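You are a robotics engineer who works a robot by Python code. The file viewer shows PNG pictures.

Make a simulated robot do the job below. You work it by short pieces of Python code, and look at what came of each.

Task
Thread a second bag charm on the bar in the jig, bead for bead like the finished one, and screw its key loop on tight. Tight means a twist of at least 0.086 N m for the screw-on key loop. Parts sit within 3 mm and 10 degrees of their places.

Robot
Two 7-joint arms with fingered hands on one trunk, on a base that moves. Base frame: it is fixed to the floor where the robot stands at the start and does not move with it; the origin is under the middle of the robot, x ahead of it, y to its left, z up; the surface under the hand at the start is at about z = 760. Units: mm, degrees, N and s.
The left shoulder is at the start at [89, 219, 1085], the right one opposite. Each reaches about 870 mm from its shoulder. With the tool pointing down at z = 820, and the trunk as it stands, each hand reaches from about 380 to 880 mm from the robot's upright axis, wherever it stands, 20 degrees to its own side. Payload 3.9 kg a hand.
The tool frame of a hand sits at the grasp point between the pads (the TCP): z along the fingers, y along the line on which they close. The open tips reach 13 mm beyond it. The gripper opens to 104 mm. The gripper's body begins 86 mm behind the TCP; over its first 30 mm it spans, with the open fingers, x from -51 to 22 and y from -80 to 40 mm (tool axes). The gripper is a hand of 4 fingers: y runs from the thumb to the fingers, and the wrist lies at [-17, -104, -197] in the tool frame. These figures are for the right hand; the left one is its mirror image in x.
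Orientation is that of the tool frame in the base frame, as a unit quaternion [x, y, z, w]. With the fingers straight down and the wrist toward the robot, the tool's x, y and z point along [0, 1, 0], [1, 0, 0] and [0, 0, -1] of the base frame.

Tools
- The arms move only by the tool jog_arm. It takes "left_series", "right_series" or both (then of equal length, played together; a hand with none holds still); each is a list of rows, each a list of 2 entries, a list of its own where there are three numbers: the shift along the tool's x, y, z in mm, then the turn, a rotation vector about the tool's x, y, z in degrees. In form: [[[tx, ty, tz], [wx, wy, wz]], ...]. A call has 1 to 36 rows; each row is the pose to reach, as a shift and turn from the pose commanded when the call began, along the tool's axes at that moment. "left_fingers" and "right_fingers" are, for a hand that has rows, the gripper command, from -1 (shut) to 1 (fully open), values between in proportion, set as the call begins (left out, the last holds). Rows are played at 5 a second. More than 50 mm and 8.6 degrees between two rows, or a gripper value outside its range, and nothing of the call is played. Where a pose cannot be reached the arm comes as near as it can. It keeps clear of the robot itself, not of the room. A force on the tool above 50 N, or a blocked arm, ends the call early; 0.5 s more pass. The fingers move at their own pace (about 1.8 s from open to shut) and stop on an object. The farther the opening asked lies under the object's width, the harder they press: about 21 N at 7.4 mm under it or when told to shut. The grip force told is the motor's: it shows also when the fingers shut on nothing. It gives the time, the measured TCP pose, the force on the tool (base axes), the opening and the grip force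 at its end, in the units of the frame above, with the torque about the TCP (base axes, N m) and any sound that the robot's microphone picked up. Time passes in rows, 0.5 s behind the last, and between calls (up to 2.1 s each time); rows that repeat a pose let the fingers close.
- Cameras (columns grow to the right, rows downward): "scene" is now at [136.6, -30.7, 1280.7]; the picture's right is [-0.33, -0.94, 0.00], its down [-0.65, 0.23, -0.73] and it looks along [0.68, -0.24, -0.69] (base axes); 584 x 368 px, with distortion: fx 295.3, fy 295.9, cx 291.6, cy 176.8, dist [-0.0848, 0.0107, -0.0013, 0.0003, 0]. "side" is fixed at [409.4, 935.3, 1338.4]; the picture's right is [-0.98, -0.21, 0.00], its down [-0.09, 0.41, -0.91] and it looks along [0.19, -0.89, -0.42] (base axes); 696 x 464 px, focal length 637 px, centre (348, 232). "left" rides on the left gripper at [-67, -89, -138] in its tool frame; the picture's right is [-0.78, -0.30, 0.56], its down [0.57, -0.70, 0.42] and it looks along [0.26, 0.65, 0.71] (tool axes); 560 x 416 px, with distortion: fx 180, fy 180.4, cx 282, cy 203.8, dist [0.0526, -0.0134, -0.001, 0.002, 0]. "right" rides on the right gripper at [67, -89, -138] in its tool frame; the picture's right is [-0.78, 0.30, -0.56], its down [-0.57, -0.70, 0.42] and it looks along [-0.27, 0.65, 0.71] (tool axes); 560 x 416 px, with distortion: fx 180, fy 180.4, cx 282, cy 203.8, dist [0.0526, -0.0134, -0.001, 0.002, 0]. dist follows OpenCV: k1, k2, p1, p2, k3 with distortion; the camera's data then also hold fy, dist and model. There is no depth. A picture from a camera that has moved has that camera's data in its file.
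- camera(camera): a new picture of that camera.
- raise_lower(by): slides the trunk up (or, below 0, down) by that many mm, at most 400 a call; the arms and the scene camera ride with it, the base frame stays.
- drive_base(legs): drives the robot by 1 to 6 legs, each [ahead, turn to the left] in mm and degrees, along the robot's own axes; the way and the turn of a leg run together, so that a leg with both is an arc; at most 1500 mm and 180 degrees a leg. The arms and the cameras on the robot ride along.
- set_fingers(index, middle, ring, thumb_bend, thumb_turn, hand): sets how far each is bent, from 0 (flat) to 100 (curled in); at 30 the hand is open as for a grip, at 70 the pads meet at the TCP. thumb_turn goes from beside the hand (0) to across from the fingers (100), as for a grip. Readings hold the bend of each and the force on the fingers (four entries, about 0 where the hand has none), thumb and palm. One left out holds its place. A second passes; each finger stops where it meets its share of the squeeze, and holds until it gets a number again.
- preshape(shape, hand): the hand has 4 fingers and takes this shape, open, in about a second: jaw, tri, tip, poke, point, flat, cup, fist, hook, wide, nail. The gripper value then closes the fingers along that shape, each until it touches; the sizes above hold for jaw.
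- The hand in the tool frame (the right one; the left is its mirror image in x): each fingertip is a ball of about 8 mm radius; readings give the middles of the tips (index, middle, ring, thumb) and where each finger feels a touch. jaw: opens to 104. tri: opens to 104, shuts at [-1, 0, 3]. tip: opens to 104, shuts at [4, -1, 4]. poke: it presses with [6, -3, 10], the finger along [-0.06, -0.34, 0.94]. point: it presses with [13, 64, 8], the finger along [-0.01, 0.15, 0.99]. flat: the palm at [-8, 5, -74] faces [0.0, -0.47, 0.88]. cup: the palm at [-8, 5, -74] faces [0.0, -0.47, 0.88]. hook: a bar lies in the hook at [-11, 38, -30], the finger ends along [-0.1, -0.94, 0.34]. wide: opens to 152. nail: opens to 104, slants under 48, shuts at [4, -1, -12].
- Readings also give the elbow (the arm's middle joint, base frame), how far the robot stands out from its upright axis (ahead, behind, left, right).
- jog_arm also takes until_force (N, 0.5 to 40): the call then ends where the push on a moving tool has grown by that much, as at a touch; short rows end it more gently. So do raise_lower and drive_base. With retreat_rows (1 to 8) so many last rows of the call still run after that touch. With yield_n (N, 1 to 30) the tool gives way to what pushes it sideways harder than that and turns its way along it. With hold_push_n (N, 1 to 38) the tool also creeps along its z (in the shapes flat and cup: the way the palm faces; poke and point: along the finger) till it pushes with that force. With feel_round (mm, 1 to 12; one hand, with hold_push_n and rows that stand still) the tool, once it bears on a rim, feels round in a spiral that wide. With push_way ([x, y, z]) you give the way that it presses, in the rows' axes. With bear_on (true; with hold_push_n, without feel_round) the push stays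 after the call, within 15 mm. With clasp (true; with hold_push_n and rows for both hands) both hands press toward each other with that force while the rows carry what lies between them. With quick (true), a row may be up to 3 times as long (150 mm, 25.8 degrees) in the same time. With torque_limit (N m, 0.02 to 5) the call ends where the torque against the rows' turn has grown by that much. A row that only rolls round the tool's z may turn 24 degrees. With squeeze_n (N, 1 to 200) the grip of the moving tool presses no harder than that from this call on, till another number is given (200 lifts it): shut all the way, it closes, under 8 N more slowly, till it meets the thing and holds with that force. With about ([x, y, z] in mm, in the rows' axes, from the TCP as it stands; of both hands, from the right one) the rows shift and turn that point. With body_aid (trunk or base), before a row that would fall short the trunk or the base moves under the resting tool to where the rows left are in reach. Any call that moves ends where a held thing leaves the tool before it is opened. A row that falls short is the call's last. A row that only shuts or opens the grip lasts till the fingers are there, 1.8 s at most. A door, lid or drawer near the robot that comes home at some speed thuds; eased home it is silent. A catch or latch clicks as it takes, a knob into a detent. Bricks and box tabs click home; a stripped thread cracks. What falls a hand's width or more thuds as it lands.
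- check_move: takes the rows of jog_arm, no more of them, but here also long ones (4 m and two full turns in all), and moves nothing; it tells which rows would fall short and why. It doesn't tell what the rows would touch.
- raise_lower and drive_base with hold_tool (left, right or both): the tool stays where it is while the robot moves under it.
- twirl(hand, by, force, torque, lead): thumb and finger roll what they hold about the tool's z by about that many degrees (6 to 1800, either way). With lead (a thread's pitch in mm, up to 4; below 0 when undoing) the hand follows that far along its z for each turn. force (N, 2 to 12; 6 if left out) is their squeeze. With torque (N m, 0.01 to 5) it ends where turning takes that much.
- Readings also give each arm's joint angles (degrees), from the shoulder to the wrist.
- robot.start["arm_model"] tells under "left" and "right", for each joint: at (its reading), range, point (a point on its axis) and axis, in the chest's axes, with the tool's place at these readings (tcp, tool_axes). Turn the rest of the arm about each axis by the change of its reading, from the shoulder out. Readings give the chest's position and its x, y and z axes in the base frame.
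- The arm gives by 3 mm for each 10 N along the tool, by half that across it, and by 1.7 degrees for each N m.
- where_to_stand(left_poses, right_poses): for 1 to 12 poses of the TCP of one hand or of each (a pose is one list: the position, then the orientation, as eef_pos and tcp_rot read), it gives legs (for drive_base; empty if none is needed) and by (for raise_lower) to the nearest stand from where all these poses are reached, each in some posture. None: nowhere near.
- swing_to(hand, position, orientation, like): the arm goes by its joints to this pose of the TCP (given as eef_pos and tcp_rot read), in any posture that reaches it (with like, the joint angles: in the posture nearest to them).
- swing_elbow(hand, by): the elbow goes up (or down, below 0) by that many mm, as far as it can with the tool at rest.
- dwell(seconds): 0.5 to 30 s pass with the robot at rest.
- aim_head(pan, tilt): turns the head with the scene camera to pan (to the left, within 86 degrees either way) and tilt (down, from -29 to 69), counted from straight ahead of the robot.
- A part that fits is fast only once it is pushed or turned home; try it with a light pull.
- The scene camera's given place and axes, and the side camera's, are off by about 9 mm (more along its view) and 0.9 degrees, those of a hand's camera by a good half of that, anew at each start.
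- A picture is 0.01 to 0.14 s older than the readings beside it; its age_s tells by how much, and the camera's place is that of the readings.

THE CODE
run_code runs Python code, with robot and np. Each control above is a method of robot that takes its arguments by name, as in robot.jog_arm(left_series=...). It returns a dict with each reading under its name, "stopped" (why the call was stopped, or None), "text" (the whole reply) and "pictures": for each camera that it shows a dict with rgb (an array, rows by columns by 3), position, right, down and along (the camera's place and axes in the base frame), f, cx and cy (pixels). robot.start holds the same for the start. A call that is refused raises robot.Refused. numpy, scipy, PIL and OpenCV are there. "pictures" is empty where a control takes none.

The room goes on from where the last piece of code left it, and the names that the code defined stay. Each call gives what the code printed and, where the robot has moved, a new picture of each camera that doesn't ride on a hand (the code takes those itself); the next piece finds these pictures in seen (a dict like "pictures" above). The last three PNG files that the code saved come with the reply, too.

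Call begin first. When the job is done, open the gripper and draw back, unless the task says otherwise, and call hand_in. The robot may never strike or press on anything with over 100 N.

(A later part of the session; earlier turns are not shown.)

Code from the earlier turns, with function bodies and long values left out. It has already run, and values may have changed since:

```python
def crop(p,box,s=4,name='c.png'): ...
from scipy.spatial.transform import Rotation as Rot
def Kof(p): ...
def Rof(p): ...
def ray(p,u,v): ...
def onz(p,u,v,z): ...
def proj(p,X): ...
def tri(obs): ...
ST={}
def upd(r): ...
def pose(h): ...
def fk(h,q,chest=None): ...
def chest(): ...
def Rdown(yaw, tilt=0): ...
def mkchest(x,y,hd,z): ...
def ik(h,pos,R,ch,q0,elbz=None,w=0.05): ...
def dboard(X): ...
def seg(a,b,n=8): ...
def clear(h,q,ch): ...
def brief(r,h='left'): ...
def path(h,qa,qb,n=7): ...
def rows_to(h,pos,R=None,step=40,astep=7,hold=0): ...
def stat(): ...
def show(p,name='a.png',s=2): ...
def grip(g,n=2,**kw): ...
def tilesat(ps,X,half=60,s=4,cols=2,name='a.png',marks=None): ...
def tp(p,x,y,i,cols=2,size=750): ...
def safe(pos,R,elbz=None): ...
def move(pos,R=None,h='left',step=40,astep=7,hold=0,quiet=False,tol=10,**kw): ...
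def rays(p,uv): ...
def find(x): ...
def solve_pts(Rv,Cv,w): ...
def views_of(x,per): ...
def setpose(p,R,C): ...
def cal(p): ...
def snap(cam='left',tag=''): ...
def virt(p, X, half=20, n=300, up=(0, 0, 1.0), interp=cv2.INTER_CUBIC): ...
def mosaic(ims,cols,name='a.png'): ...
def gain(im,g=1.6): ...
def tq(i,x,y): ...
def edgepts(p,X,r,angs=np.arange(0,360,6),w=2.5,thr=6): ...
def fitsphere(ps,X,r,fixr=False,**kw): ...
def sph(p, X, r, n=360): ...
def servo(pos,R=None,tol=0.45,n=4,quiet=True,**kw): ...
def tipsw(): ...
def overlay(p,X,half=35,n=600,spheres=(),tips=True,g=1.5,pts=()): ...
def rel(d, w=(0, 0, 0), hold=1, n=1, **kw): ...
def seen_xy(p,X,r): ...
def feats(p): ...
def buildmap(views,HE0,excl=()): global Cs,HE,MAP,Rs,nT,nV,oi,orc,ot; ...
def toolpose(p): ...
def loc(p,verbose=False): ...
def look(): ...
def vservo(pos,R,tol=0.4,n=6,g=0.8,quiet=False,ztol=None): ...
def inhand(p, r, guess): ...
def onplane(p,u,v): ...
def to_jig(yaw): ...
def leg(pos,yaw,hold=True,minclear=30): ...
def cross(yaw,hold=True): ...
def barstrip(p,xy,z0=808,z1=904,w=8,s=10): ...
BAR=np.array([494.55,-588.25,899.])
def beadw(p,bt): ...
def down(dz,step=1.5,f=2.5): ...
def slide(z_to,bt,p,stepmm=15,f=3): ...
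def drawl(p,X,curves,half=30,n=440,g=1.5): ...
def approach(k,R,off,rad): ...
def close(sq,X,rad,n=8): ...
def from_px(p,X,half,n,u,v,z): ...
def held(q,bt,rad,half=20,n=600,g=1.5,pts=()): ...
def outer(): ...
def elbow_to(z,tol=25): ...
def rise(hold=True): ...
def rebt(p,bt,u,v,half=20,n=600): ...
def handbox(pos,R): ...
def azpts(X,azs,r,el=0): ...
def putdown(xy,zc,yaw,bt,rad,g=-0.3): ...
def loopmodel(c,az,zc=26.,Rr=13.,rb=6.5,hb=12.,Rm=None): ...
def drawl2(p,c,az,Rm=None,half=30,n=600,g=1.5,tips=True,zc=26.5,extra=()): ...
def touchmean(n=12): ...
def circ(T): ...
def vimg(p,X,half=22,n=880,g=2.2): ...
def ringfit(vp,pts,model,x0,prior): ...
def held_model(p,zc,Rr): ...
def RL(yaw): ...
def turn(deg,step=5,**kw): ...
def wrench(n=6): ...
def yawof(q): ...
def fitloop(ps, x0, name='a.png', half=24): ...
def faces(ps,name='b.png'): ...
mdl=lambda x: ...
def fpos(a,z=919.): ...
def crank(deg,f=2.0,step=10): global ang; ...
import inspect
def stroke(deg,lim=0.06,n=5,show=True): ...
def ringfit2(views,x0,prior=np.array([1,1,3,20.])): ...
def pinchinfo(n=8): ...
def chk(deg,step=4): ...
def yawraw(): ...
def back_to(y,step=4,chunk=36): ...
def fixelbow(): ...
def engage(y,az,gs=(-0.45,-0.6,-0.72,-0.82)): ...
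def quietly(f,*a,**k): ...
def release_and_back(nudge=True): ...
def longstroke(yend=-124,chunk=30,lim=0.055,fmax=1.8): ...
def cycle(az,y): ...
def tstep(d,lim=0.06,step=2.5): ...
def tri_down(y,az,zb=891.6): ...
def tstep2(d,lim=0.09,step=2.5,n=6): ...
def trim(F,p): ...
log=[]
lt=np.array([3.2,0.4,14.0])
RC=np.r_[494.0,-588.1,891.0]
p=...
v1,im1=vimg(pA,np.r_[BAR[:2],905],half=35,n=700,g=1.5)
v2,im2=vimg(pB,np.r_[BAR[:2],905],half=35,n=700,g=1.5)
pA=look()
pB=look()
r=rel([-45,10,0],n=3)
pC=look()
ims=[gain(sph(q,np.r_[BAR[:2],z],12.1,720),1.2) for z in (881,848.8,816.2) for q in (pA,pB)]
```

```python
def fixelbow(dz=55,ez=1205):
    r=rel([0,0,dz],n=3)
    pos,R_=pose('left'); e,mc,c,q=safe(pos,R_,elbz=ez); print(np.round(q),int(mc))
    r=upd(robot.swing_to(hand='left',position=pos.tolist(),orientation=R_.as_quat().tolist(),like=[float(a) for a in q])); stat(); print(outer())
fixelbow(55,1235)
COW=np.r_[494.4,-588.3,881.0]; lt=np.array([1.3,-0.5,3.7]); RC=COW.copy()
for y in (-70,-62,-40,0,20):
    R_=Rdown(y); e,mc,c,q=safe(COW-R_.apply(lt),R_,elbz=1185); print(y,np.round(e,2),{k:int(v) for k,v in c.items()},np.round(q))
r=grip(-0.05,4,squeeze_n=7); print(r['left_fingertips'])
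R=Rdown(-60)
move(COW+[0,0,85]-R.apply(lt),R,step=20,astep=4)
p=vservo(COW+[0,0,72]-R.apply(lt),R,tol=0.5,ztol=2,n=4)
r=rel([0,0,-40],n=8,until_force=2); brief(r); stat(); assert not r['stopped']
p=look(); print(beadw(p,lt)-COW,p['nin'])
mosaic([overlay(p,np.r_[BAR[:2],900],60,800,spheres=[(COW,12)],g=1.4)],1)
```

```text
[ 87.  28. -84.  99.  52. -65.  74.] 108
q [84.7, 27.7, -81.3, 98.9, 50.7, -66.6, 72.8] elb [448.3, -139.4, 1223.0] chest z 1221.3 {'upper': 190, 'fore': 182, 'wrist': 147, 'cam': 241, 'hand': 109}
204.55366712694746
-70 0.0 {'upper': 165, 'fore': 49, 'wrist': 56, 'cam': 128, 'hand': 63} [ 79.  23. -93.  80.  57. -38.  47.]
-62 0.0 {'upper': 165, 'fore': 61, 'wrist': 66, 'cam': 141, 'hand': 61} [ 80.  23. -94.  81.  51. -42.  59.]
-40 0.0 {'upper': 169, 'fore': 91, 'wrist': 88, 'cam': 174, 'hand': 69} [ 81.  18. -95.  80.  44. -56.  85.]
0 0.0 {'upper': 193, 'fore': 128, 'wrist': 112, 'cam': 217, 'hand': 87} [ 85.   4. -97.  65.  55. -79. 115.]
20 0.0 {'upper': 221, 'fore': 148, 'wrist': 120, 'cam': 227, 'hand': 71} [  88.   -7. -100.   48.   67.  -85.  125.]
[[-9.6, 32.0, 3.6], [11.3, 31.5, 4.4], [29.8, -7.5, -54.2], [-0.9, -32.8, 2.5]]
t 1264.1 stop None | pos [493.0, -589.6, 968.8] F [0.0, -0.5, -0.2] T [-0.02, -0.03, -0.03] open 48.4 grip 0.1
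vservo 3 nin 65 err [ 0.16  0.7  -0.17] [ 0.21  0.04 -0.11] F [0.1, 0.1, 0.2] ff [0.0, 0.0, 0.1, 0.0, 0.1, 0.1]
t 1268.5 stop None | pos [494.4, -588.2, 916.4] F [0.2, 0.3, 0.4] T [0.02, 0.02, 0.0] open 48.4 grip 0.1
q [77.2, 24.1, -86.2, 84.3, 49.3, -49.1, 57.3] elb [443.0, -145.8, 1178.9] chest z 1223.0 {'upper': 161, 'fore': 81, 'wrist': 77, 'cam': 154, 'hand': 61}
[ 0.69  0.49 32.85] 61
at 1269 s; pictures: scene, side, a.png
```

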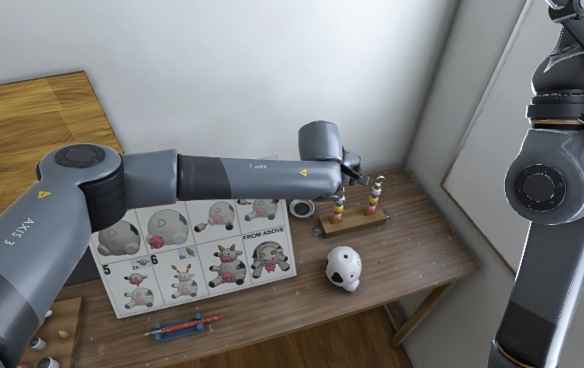

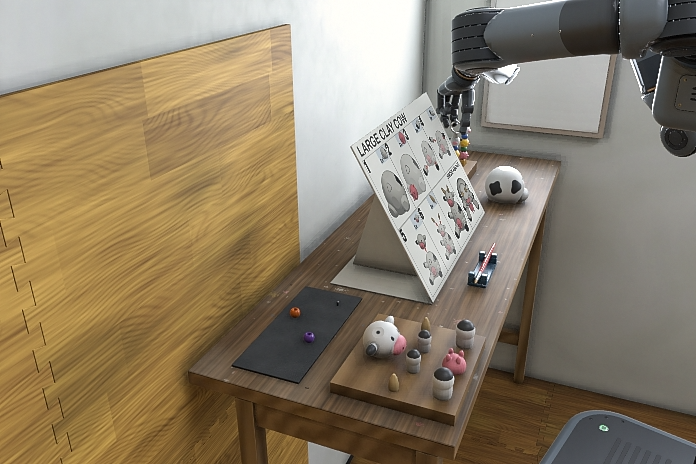

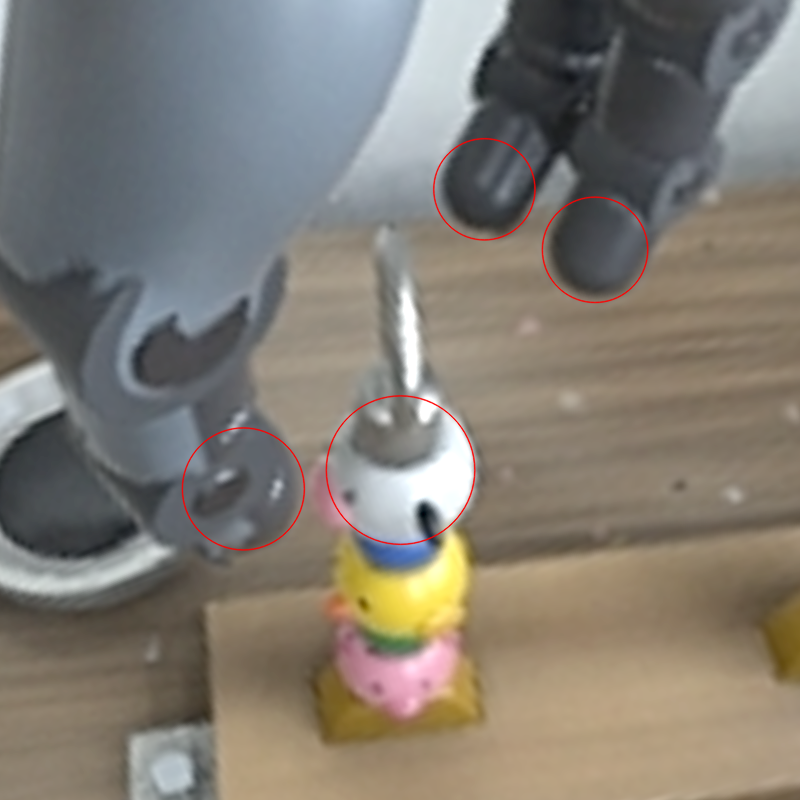

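```python
r=rel([-0.5,-0.4,-29],n=10,until_force=1.5); brief(r); print(r['left_finger forces'],r.get('left_touch')); assert not r['stopped']
p=vservo(COW-R.apply(lt),R,tol=0.5,ztol=0.6,n=4); stat(); print(ST['left_finger forces'])
ims=[overlay(p,np.r_[BAR[:2],893],55,650,spheres=[(COW,12)],g=1.5)]
r=grip(-0.35,4); print(r['left_fingertips'],r['left_finger forces'],r.get('left_touch'))
p=look(); ims.append(overlay(p,np.r_[BAR[:2],893],55,650,spheres=[(COW,12)],g=1.5))
mosaic(ims,2)
```

```text
t 1270.9 stop None | pos [493.0, -588.9, 889.1] F [-0.4, 0.6, 1.0] T [0.0, -0.01, 0.0] open 48.4 grip 0.0
[0.0, 0.1, 0.0, 0.0, 0.0, 0.0] None
vservo 2 nin 54 err [-0.26  0.11  0.49] [ 0.3   0.02 -0.08] F [0.0, -0.1, -0.1] ff [0.0, 0.0, 0.0, 0.0, 0.1, 0.0]
q [74.1, 21.8, -87.6, 80.7, 46.0, -46.6, 57.9] elb [433.5, -148.1, 1159.6] chest z 1223.0 {'upper': 152, 'fore': 61, 'wrist': 66, 'cam': 142, 'hand': 60}
[0.0, 0.0, 0.0, 0.0, 0.1, 0.0]
[[-9.6, 23.8, 4.2], [10.9, 24.8, 3.4], [30.0, -7.8, -53.9], [-0.3, -26.1, 3.3]] [0.1, 0.0, 0.0, 0.1, 0.0, 0.0] None
at 1274 s; pictures: scene, side, a.png
```

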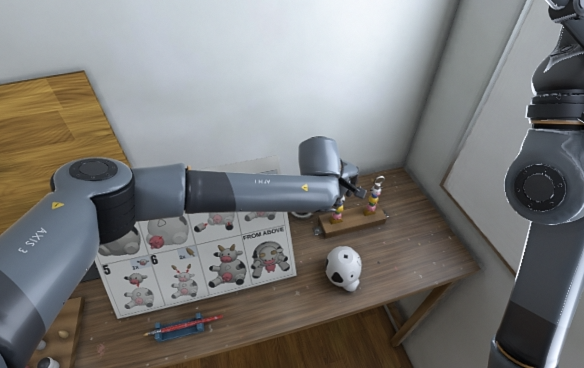

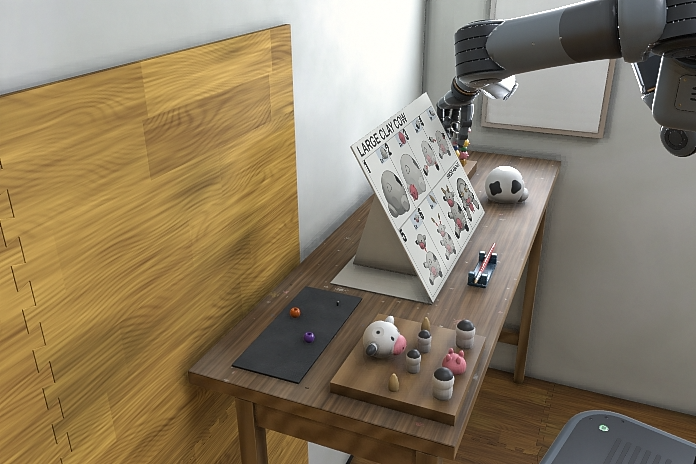

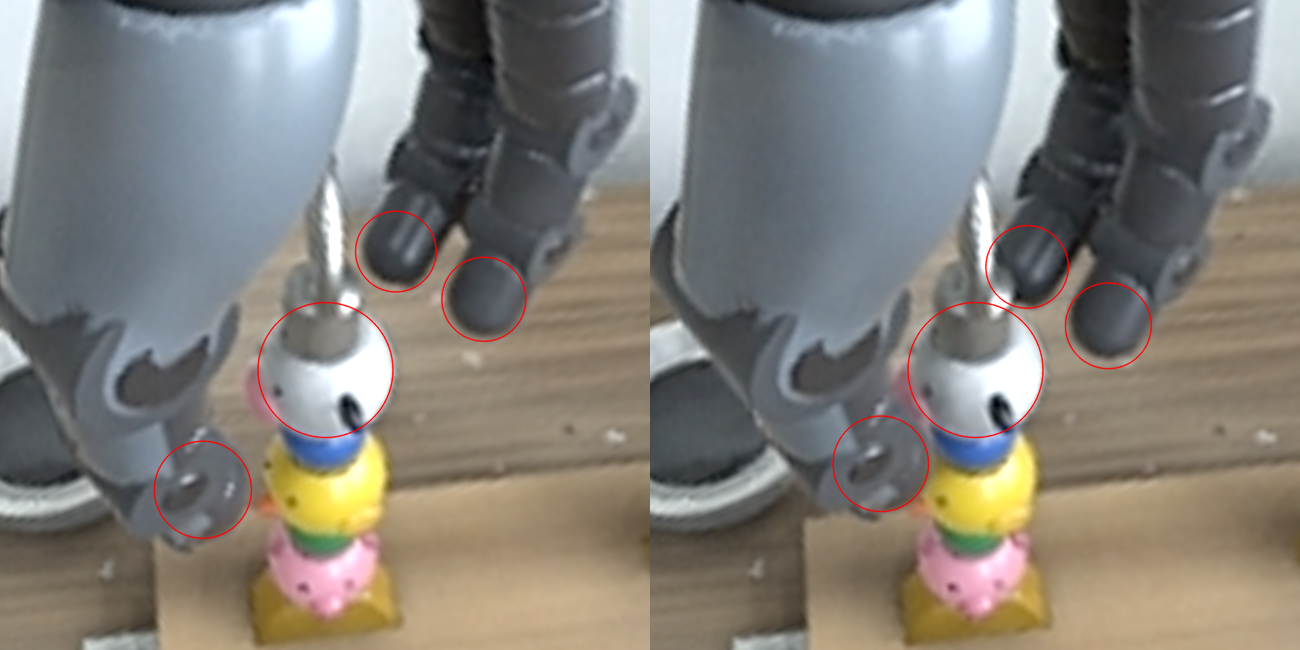

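```python
p2=close(7,COW,12,n=10)
r=grip(-1,4,squeeze_n=10); print(r['left_fingertips'],r['left_finger forces'],r.get('left_touch'),r['left_mean force'])
wrench(5); p0=look()
ims=[overlay(p0,np.r_[BAR[:2],893],55,450,g=1.5,tips=False)]
for k in range(2):
    r,p,T,F=tstep2(8,lim=0.12,step=2,n=5); ims.append(overlay(p,np.r_[BAR[:2],893],55,450,g=1.5,tips=False))
    if r['stopped'] or np.linalg.norm(F)>3: break
mosaic(ims,3)
```

```text
t 1276.9 stop None | pos [492.9, -590.4, 886.7] F [-0.5, -1.6, 4.5] T [0.05, 0.01, -0.01] open 0.8 grip 6.4
[[-7.1, 6.9, 4.4], [10.2, 9.9, 4.6], [30.0, -4.9, -64.2], [1.8, -13.8, 3.4]] [5.7, 5.3, 0.0, 0.1, 8.1, 0.1] [[-6.0, 5.8, 4.9], [9.5, 8.3, 6.0], None, [1.8, -10.5, 3.9]] [-0.5, 0.38, 4.35]
[[-7.1, 6.9, 4.4], [10.2, 9.9, 4.6], [29.9, -3.5, -64.0], [2.5, -13.0, 3.3]] [7.4, 8.0, 0.0, 0.1, 11.5, 0.0] [[-6.7, 5.7, 4.1], [10.7, 9.5, 6.3], None, [3.7, -9.2, 2.6]] [-0.8, -0.23, 5.62]
F [-0.54 -0.45  5.62] T 0.020 -0.010 -0.028 +- 0.011 ff [7.7, 7.8, 0.1, 0.0, 11.6, 0.0]
y -52.1 Tz 0.003 [0.01, -0.02, -0.01, 0.0, 0.02, 0.02] F [-0.74 -0.91  5.21] ff [4.9, 9.9, 0.1, 0.1, 11.3, 0.0] err [-0.8 -1.4  3. ] 58 []
at 1285 s; pictures: scene, side, a.png
```

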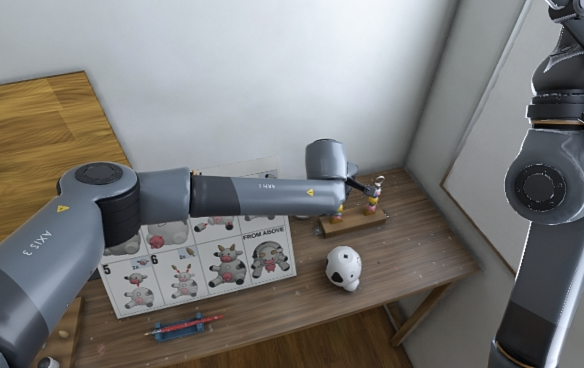

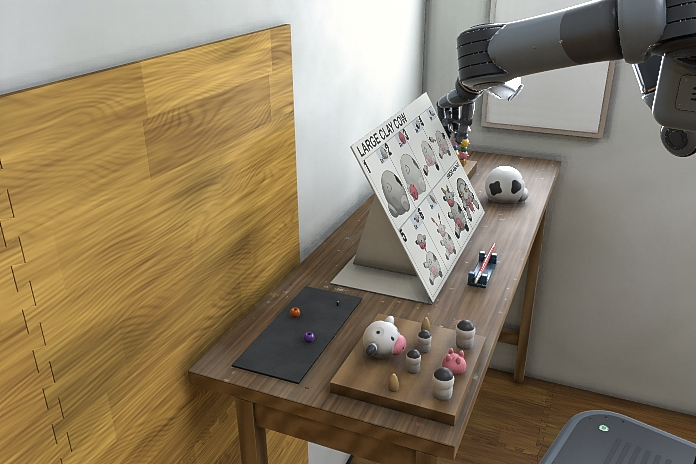

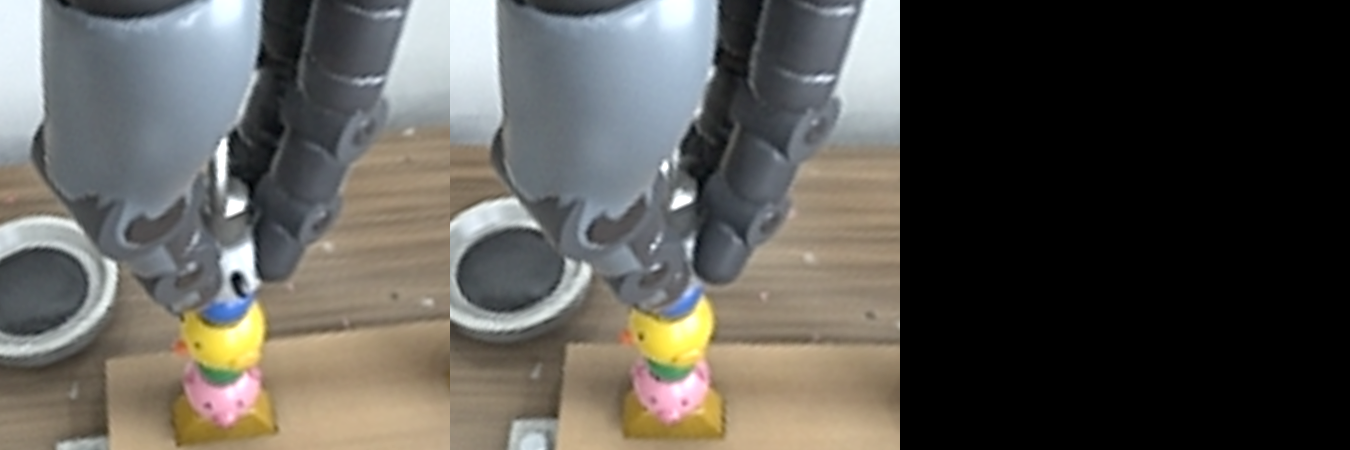

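```python
ims=[]
for g in (-0.6,-0.1):
    for i in range(2):
        r=grip(g,4)
        if not r['stopped']: break
    print(r['left_opening'],r['left_finger forces'],r['left_mean force'])
    p=look(); ims.append(overlay(p,np.r_[BAR[:2],875],60,700,spheres=[(COW,12)],g=1.5,tips=False))
mosaic(ims,2)
ims=[gain(sph(p,np.r_[BAR[:2],z],12.1,720),1.2) for z in (881,848.8,816.2)]
mosaic(ims,1,'c.png')
```

```text
20.4 [0.1, 0.1, 0.0, 0.0, 0.1, 0.1] [-0.09, -0.21, 0.44]
43.3 [0.1, 0.0, 0.0, 0.0, 0.0, 0.0] [-0.05, 0.04, 0.07]
at 1290 s; pictures: scene, side, a.png, c.png
```

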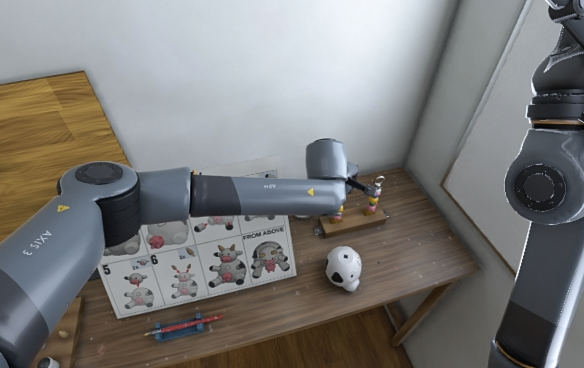

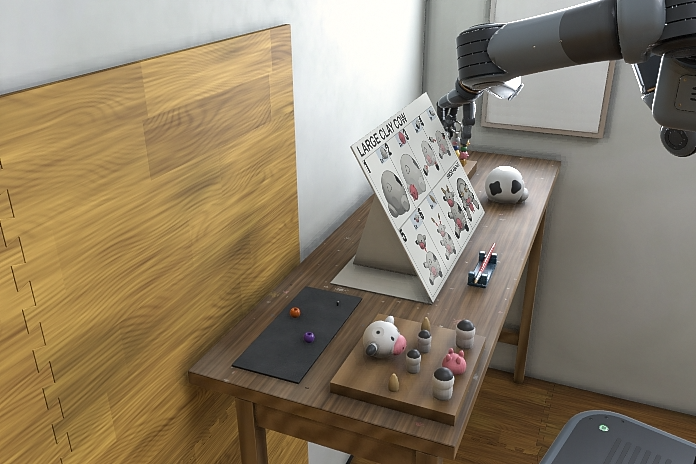

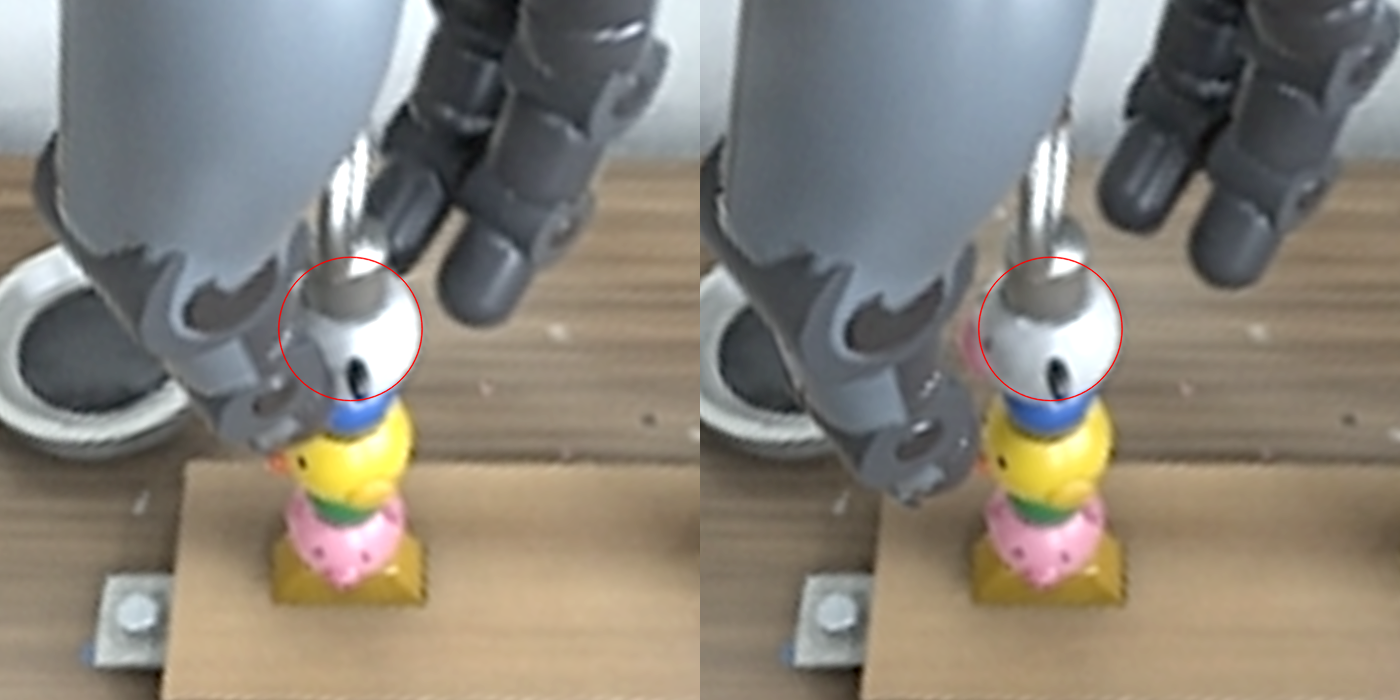

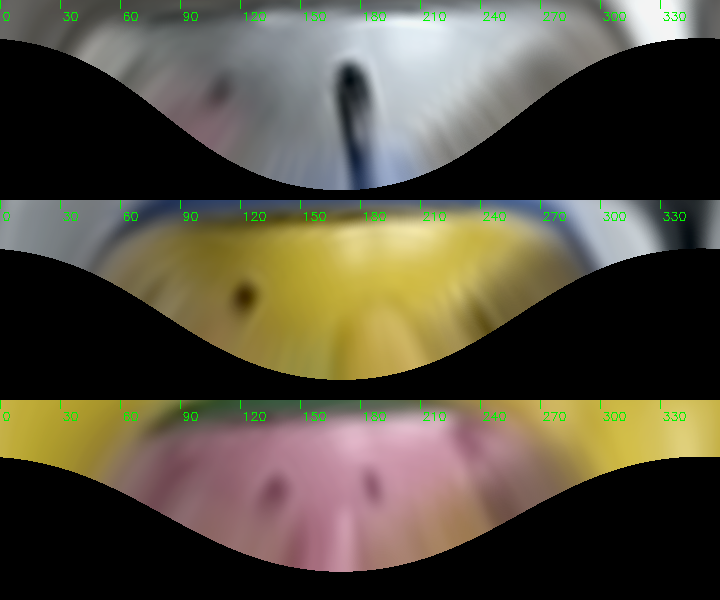

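```python
R=Rdown(-60); r=turn(-8,step=2)
p=vservo(COW-R.apply(lt)+[0,0,-0.5],R,tol=0.5,ztol=0.6,n=4)
ims=[overlay(p,np.r_[BAR[:2],885],45,450,g=1.5,tips=False)]
for g in (-0.45,-0.55,-0.63,-0.7):
    r=grip(g,6,squeeze_n=3); print(g,r['left_opening'],r['left_fingertips'],r['left_finger forces'],r.get('left_touch'),r['left_mean force'],r['stopped'])
    p=look(); ims.append(overlay(p,np.r_[BAR[:2],885],45,450,g=1.5,tips=False))
    if r['left_finger forces'][4]>1.2: break
mosaic(ims,3)
```

```text
yaw -60.0 t 1290.7 stop None | pos [492.8, -591.2, 883.8] F [0.3, -0.6, 0.0] T [0.0, 0.01, -0.02] open 43.3 grip 0.1
["left joints allow a turn about the tool's z of: [70.0, -80.0]"]
vservo 0 nin 48 err [-0.21  0.03 -0.18] [ 0.38 -0.12 -0.16] F [0.3, -0.6, 0.0] ff [0.0, 0.1, 0.1, 0.0, 0.0, 0.0]
-0.45 29.3 [[-8.8, 22.0, 4.4], [10.7, 21.2, 4.5], [29.6, -7.0, -53.2], [0.3, -23.1, 2.5]] [0.0, 0.0, 0.1, 0.0, 0.0, 0.0] None [-0.21, -0.04, -0.12] None
-0.55 23.9 [[-9.6, 19.9, 3.8], [11.4, 18.5, 5.0], [29.6, -7.0, -53.2], [0.0, -19.8, 3.2]] [0.0, 0.1, 0.0, 0.1, 0.1, 0.0] None [0.08, -0.12, -0.09] None
-0.63 18.8 [[-7.7, 16.8, 4.2], [10.9, 18.5, 4.4], [30.4, -7.0, -57.3], [-0.7, -18.0, 2.7]] [0.1, 0.8, 0.1, 0.1, 1.0, 0.0] [None, [7.4, 12.4, 5.3], None, [0.7, -10.7, 3.6]] [0.11, 0.08, 0.05] None
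-0.7 18.2 [[-8.3, 15.9, 2.3], [11.1, 16.9, 3.8], [30.1, -7.1, -58.9], [-0.2, -16.4, 3.4]] [0.3, 1.6, 0.0, 0.1, 2.4, 0.0] [[-2.9, 10.9, 4.4], [7.5, 11.9, 4.5], None, [1.3, -9.8, 3.7]] [0.05, 0.18, 0.17] None
at 1298 s; pictures: scene, side, a.png
```

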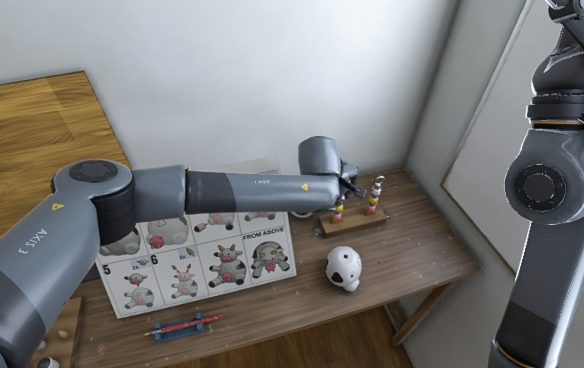

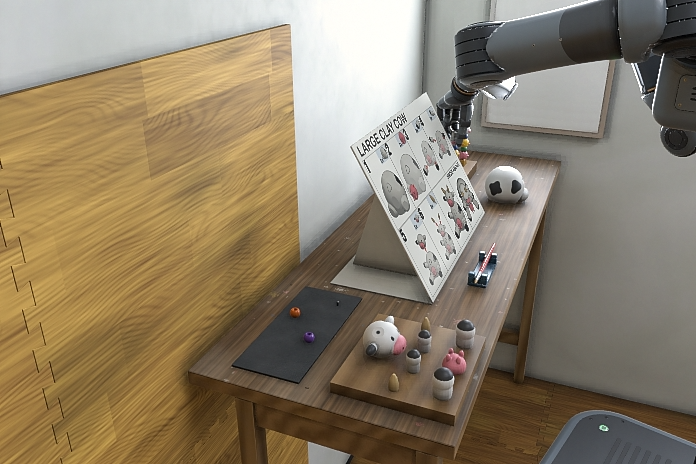

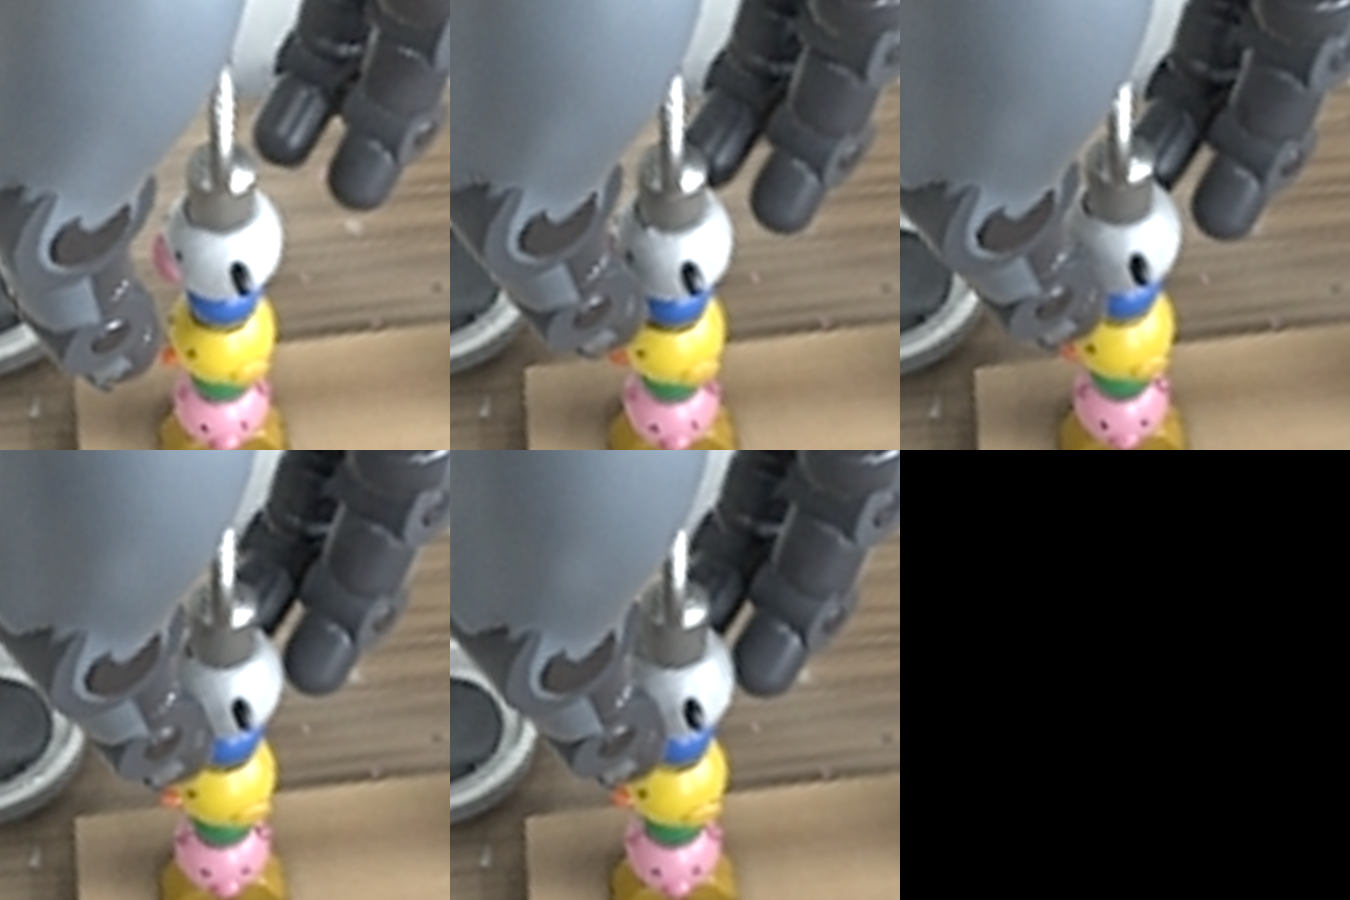

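```python
lt=np.array([2.2,1.3,3.7]); print(beadw(p,lt)-COW)
ims=[overlay(p,np.r_[BAR[:2],880],50,450,g=1.5,tips=False)]; pp=[p]
for k in range(2):
    r,p,T,F=tstep2(10,lim=0.12,step=2,n=6); pp.append(p); ims.append(overlay(p,np.r_[BAR[:2],880],50,450,g=1.5,tips=False))
    print(ST['left_fingertips'],ST.get('left_touch'))
    if r['stopped'] or np.linalg.norm(F)>3: break
mosaic(ims,3)
mosaic([gain(sph(q,np.r_[BAR[:2],z],12.1,720),1.2) for q in pp for z in (881,848.8)],2,'c.png')
```

```text
[ 1.71 -1.51 -0.1 ]
y -50.2 Tz -0.019 [-0.04, -0.01, -0.02, -0.02, -0.03, 0.0, -0.01] F [-0.16 -0.26  0.55] ff [0.4, 1.8, 0.0, 0.1, 2.1, 0.1] err [ 2.  -1.5  0.3] 61 []
[[-7.8, 14.9, 3.8], [11.1, 16.9, 4.1], [30.1, -7.1, -58.9], [0.3, -17.8, 3.5]] [[-2.7, 9.5, 4.8], [9.5, 11.8, 4.0], None, [4.0, -9.2, 4.3]]
y -40.0 Tz -0.059 [-0.1, -0.04, -0.06, -0.08, -0.04, -0.07, -0.02] F [-0.34 -0.02  0.17] ff [0.0, 1.9, 0.0, 0.0, 2.0, 0.0] err [ 1.6 -2.2 -0.7] 63 []
[[-8.9, 14.2, 3.2], [11.1, 16.9, 4.1], [29.6, -7.5, -58.1], [-0.3, -18.3, 3.4]] [None, [12.5, 12.7, 2.5], None, [-2.0, -10.1, 1.6]]
at 1307 s; pictures: scene, side, a.png, c.png
```

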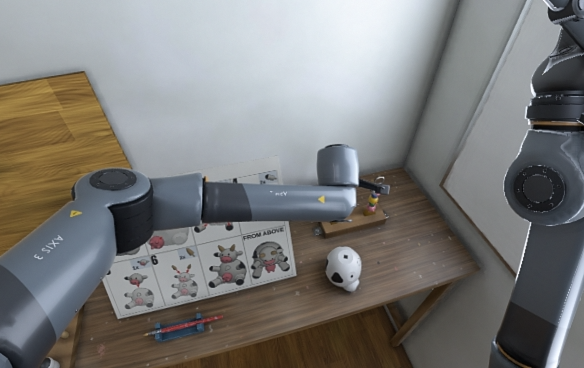

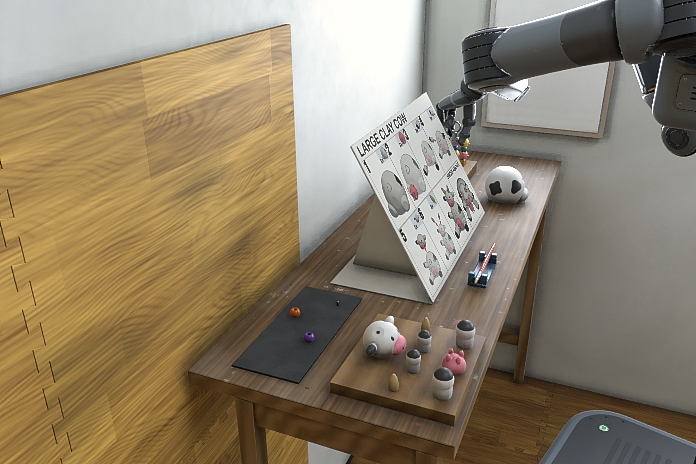

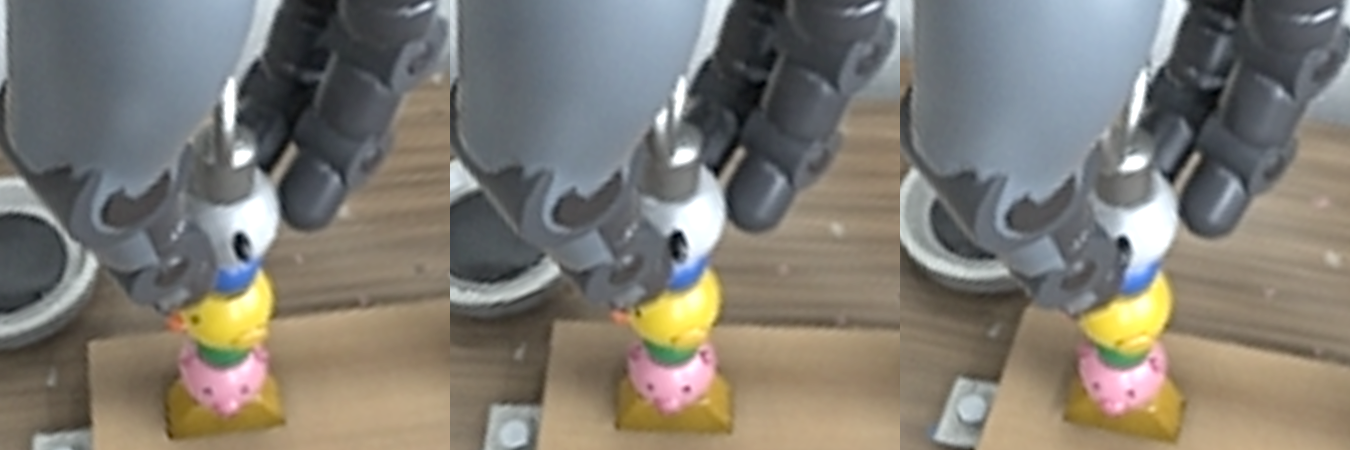

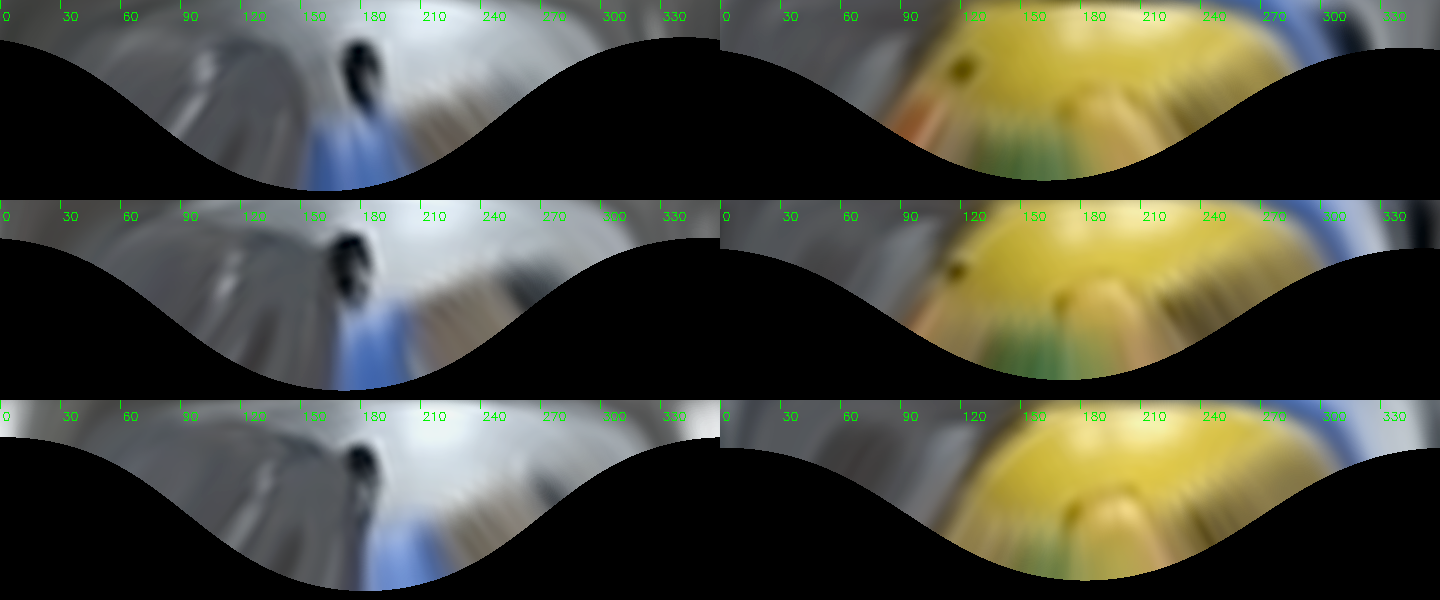

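```python
r=turn(-6,step=2)
for i in range(2):
    r=grip(-0.05,4,squeeze_n=7)
    if not r['stopped']: break
print(r['left_opening'],r['left_finger forces'])
r=rel([0,0,75],n=14,until_force=2); brief(r); assert not r['stopped']
pA=look(); stat()
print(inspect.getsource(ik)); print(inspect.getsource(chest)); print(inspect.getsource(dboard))
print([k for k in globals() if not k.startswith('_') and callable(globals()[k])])
mosaic([gain(sph(pA,np.r_[BAR[:2],z],12.1,720),1.2) for z in (881,848.8,816.2)],1,'c.png')
```

```text
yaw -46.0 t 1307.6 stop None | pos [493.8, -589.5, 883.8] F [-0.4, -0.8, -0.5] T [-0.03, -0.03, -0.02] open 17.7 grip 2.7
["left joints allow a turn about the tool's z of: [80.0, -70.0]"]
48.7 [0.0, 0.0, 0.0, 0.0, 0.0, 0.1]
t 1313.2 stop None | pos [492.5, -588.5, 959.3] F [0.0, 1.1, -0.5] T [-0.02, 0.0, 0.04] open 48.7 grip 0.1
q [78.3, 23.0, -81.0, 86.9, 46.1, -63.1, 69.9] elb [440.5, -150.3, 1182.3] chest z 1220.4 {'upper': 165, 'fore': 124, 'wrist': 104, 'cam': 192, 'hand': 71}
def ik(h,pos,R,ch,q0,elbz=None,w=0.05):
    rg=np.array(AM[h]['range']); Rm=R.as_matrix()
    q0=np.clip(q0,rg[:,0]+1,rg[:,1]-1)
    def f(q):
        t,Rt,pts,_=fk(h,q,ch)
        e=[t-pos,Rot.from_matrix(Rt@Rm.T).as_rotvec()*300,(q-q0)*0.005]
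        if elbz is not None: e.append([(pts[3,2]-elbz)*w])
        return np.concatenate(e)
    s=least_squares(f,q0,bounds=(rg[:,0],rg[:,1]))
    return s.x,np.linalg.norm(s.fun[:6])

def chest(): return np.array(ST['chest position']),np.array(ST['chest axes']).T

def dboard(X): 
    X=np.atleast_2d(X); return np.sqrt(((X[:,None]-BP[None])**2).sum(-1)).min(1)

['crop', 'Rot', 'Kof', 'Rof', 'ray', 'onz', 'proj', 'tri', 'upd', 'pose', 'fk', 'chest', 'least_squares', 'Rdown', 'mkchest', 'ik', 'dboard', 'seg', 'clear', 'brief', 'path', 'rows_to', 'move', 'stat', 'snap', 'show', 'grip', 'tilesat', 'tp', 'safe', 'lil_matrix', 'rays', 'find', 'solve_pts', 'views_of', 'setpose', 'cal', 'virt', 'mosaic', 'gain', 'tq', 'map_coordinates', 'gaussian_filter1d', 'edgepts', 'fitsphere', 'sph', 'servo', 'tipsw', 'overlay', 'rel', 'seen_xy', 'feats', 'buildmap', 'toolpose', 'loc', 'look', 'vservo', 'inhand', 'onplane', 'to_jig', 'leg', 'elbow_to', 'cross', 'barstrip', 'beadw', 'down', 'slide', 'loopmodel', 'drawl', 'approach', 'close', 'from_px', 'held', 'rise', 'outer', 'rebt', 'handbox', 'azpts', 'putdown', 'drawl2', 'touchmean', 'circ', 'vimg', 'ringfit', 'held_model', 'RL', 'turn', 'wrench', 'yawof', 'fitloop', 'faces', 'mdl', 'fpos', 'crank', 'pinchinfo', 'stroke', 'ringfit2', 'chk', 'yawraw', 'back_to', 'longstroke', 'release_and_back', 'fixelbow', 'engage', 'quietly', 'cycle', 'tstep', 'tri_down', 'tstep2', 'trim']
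at 1313 s; pictures: scene, side, c.png
```

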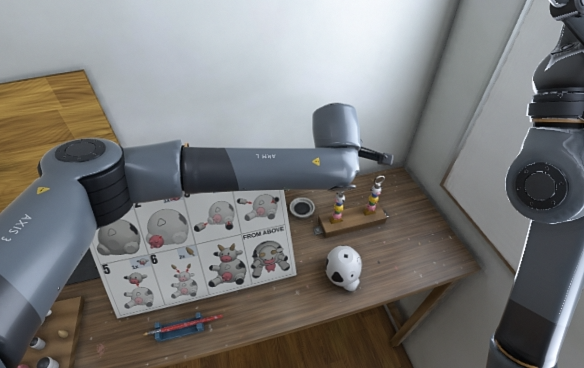

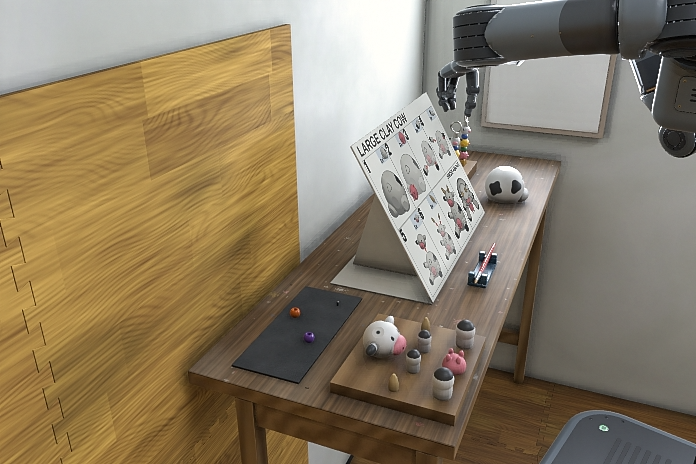

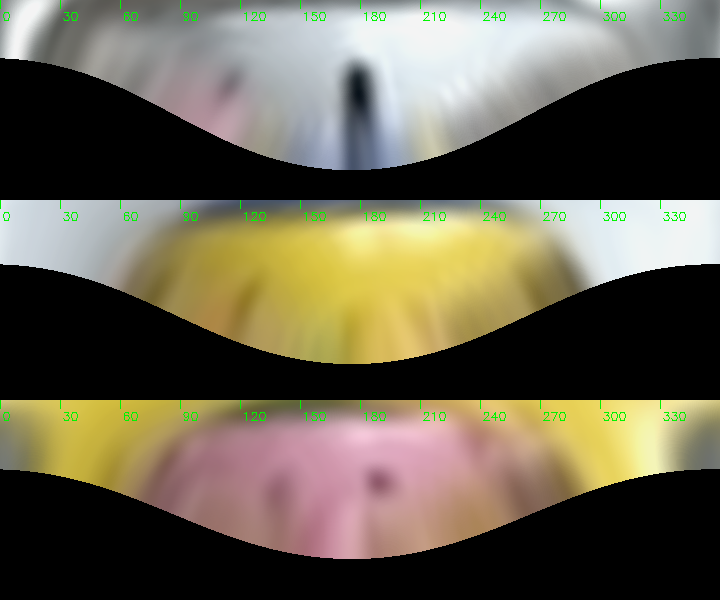

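```python
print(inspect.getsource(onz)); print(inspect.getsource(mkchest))
sc=seen['scene']; sd=seen['side']
print('desk (scene)',[onz(sc,uv,760).round() for uv in [(478,268),(403,168),(110,360)]])
print('desk (side)',[onz(sd,uv,760).round() for uv in [(560,160),(456,452),(189,370)]])
print('floor: leg',onz(sd,(519,381),0).round(),'wall foot',[onz(sd,uv,0).round() for uv in [(530,378),(690,410)]])
for z in (250,300,350): print('base top',z,[onz(sd,uv,z).round() for uv in [(578,415),(600,410),(695,432),(540,462)]])
ch0=chest()
def yrange(ch,z=902):
    out=[]
    q0=np.array([85,10,-85,75,55,-80,110.])
    for y in (20,30,40,50,60,70,80):
        R_=Rdown(y); q,e=ik('left',np.r_[BAR[:2],z],R_,ch,q0,elbz=1180); q0=q; out.append((y,round(e,1),int(q[1]),int(q[3]),int(q[5]),int(q[6])))
    q0=np.array([85,25,-95,80,55,-50,70.]); o2=[]
    for y in (-40,-60,-80,-100,-120,-130):
        R_=Rdown(y); q,e=ik('left',np.r_[BAR[:2],z],R_,ch,q0,elbz=1200); q0=q; o2.append((y,round(e,1),int(q[5]),int(min(clear('left',q,ch).values()))))
    print('   ',out); print('   ',o2)
for dx,dy,hd in [(0,0,-25),(0,0,-40),(0,0,-50),(50,-40,-25),(50,-40,-40),(0,-80,-35)]:
    c=np.array([1.3+dx,-205.1+dy,1221]); A=Rot.from_euler('z',hd,degrees=True).as_matrix(); print(dx,dy,hd); yrange((c,A))
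```

```text
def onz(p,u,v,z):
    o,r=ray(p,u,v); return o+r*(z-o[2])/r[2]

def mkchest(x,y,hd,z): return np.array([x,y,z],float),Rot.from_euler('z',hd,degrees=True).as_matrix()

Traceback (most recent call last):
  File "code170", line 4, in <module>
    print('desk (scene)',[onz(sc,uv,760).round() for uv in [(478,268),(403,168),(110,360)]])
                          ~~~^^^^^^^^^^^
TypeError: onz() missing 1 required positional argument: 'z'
at 1313 s; pictures: none, as the robot has not moved
```

```python
print('desk (scene)',[onz(sc,*uv,760).round() for uv in [(478,268),(403,168),(110,360)]])
print('desk (side)',[onz(sd,*uv,760).round() for uv in [(560,160),(456,452),(189,370)]])
print('floor: leg',onz(sd,519,381,0).round(),'wall foot',[onz(sd,*uv,0).round() for uv in [(530,378),(690,410)]])
for z in (200,250,300,350): print('base top',z,[onz(sd,*uv,z).round() for uv in [(578,415),(600,410),(695,432),(540,462)]])
def yrange(ch,z=902):
    out=[]
    q0=np.array([85,10,-85,75,55,-80,110.])
    for y in (20,30,40,50,60,70,80):
        R_=Rdown(y); q,e=ik('left',np.r_[BAR[:2],z],R_,ch,q0,elbz=1180); q0=q; out.append((y,round(float(e),1),int(q[1]),int(q[3]),int(q[5]),int(q[6])))
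    q0=np.array([85,25,-95,80,55,-50,70.]); o2=[]
    for y in (-40,-60,-80,-100,-120,-130):
        R_=Rdown(y); q,e=ik('left',np.r_[BAR[:2],z],R_,ch,q0,elbz=1200); q0=q; o2.append((y,round(float(e),1),int(q[5]),int(min(clear('left',q,ch).values()))))
    print('   ',out); print('   ',o2)
for dx,dy,hd in [(0,0,-25),(0,0,-40),(0,0,-50),(50,-40,-25),(50,-40,-40),(0,-80,-35)]:
    print(dx,dy,hd); yrange(mkchest(1.3+dx,-205.1+dy,hd,1221))
```

```text
desk (scene) [array([ 238., -834.,  760.]), array([ 611., -900.,  760.]), array([408.,  18., 760.])]
desk (side) [array([ 187., -924.,  760.]), array([408., 313., 760.]), array([805., 230., 760.])]
floor: leg [ 221. -878.    0.] wall foot [array([ 185., -902.,    0.]), array([-299., -843.,    0.])]
base top 200 [array([ 101., -493.,  200.]), array([  41., -526.,  200.]), array([-184., -490.,  200.]), array([ 208., -299.,  200.])]
base top 250 [array([ 114., -430.,  250.]), array([  57., -462.,  250.]), array([-158., -427.,  250.]), array([ 216., -245.,  250.])]
base top 300 [array([ 128., -368.,  300.]), array([  74., -398.,  300.]), array([-132., -365.,  300.]), array([ 225., -191.,  300.])]
base top 350 [array([ 141., -305.,  350.]), array([  90., -334.,  350.]), array([-106., -302.,  350.]), array([ 234., -136.,  350.])]
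0 0 -25
    [(20, 0.0, -5, 51, -89, 123), (30, 0.0, -13, 37, -91, 126), (40, 8.3, -22, 20, -90, 127), (50, 22.3, -22, 20, -94, 135), (60, 35.5, -21, 20, -97, 143), (70, 47.6, -20, 20, -100, 151), (80, 58.4, -19, 20, -103, 160)]
    [(-40, 0.0, -56, 67), (-60, 0.0, -43, 59), (-80, 0.0, -35, 45), (-100, 0.0, -38, 30), (-120, 0.0, -52, 32), (-130, 0.0, -62, 31)]
0 0 -40
    [(20, 0.0, 22, 78, -97, 134), (30, 0.0, 18, 71, -101, 140), (40, 0.0, 14, 64, -103, 146), (50, 0.0, 10, 55, -105, 151), (60, 0.0, 4, 44, -107, 155), (70, 0.5, -7, 21, -105, 153), (80, 11.0, -6, 20, -108, 161)]
    [(-40, 0.0, -61, 67), (-60, 0.0, -47, 59), (-80, 0.0, -37, 45), (-100, 0.0, -36, 30), (-120, 0.0, -45, 31), (-130, 0.0, -52, 31)]
0 0 -50
    [(20, 0.0, 38, 91, -101, 139), (30, 0.0, 35, 86, -104, 146), (40, 0.0, 32, 80, -107, 153), (50, 0.0, 29, 74, -109, 159), (60, 0.0, 26, 68, -111, 166), (70, 0.0, 23, 61, -112, 171), (80, 11.2, 15, 44, -114, 171)]
    [(-40, 0.0, -64, 67), (-60, 0.0, -50, 59), (-80, 0.0, -38, 45), (-100, 0.0, -35, 30), (-120, 0.0, -43, 30), (-130, 0.0, -50, 31)]
50 -40 -25
    [(20, 0.0, 5, 76, -98, 135), (30, 0.0, 1, 69, -101, 141), (40, 0.0, -2, 61, -104, 146), (50, 0.0, -7, 52, -105, 151), (60, 0.0, -13, 40, -106, 155), (70, 4.0, -22, 21, -106, 154), (80, 14.2, -21, 20, -108, 163)]
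    [(-40, 0.0, -63, 67), (-60, 0.0, -49, 59), (-80, 0.0, -37, 45), (-100, 0.0, -35, 30), (-120, 0.0, -44, 31), (-130, 0.0, -51, 31)]
50 -40 -40
    [(20, 0.0, 27, 94, -103, 144), (30, 0.0, 24, 90, -106, 151), (40, 0.0, 22, 84, -109, 158), (50, 0.0, 19, 79, -111, 165), (60, 0.0, 17, 73, -112, 171), (70, 17.2, 10, 59, -114, 171), (80, 27.7, 0, 38, -114, 171)]
    [(-40, 0.0, -68, 67), (-60, 0.0, -53, 59), (-80, 0.0, -40, 43), (-100, 0.0, -35, 30), (-120, 0.0, -41, 30), (-130, 0.0, -47, 31)]
0 -80 -35
    [(20, 0.0, 30, 94, -100, 137), (30, 0.0, 27, 90, -103, 144), (40, 0.0, 24, 84, -106, 151), (50, 0.0, 21, 79, -109, 158), (60, 0.0, 18, 73, -110, 165), (70, 0.0, 15, 66, -112, 171), (80, 12.4, 9, 52, -114, 171)]
    [(-40, 0.0, -62, 67), (-60, 0.0, -47, 59), (-80, 0.0, -37, 45), (-100, 0.0, -36, 30), (-120, 0.0, -45, 31), (-130, 0.0, -52, 31)]
at 1313 s; pictures: none, as the robot has not moved
```

```python
r=rel([-10,0,70],n=4); brief(r)
r=upd(robot.drive_base(legs=[[0,-17]],hold_tool='left')); print(r['stopped'],r['robot x, y, heading'],r['right_eef_pos']); brief(r); stat(); print(outer())
p=look(); print(p['nin'],p['tcp']-pose('left')[0],np.degrees((p['Rt']*pose('left')[1].inv()).as_rotvec()))
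```

```text
t 1314.4 stop None | pos [484.2, -588.9, 1031.4] F [-0.2, -0.2, -0.1] T [0.0, -0.01, 0.01] open 48.7 grip 0.1
None [0.9, -203.5, -41.6] [154.4, -665.7, 1435.1]
t 1317.6 stop None | pos [488.1, -585.0, 1030.0] F [0.5, 0.8, 0.3] T [0.02, 0.02, 0.0] open 48.7 grip 0.1
q [74.9, 51.5, -73.5, 110.0, 49.8, -73.0, 76.2] elb [498.4, -152.3, 1219.9] chest z 1222.2 {'upper': 159, 'fore': 158, 'wrist': 136, 'cam': 224, 'hand': 90}
226.51051819015106
85 [-0.24  0.19  0.69] [ 0.02  0.03 -0.1 ]
at 1318 s; pictures: scene, side
```

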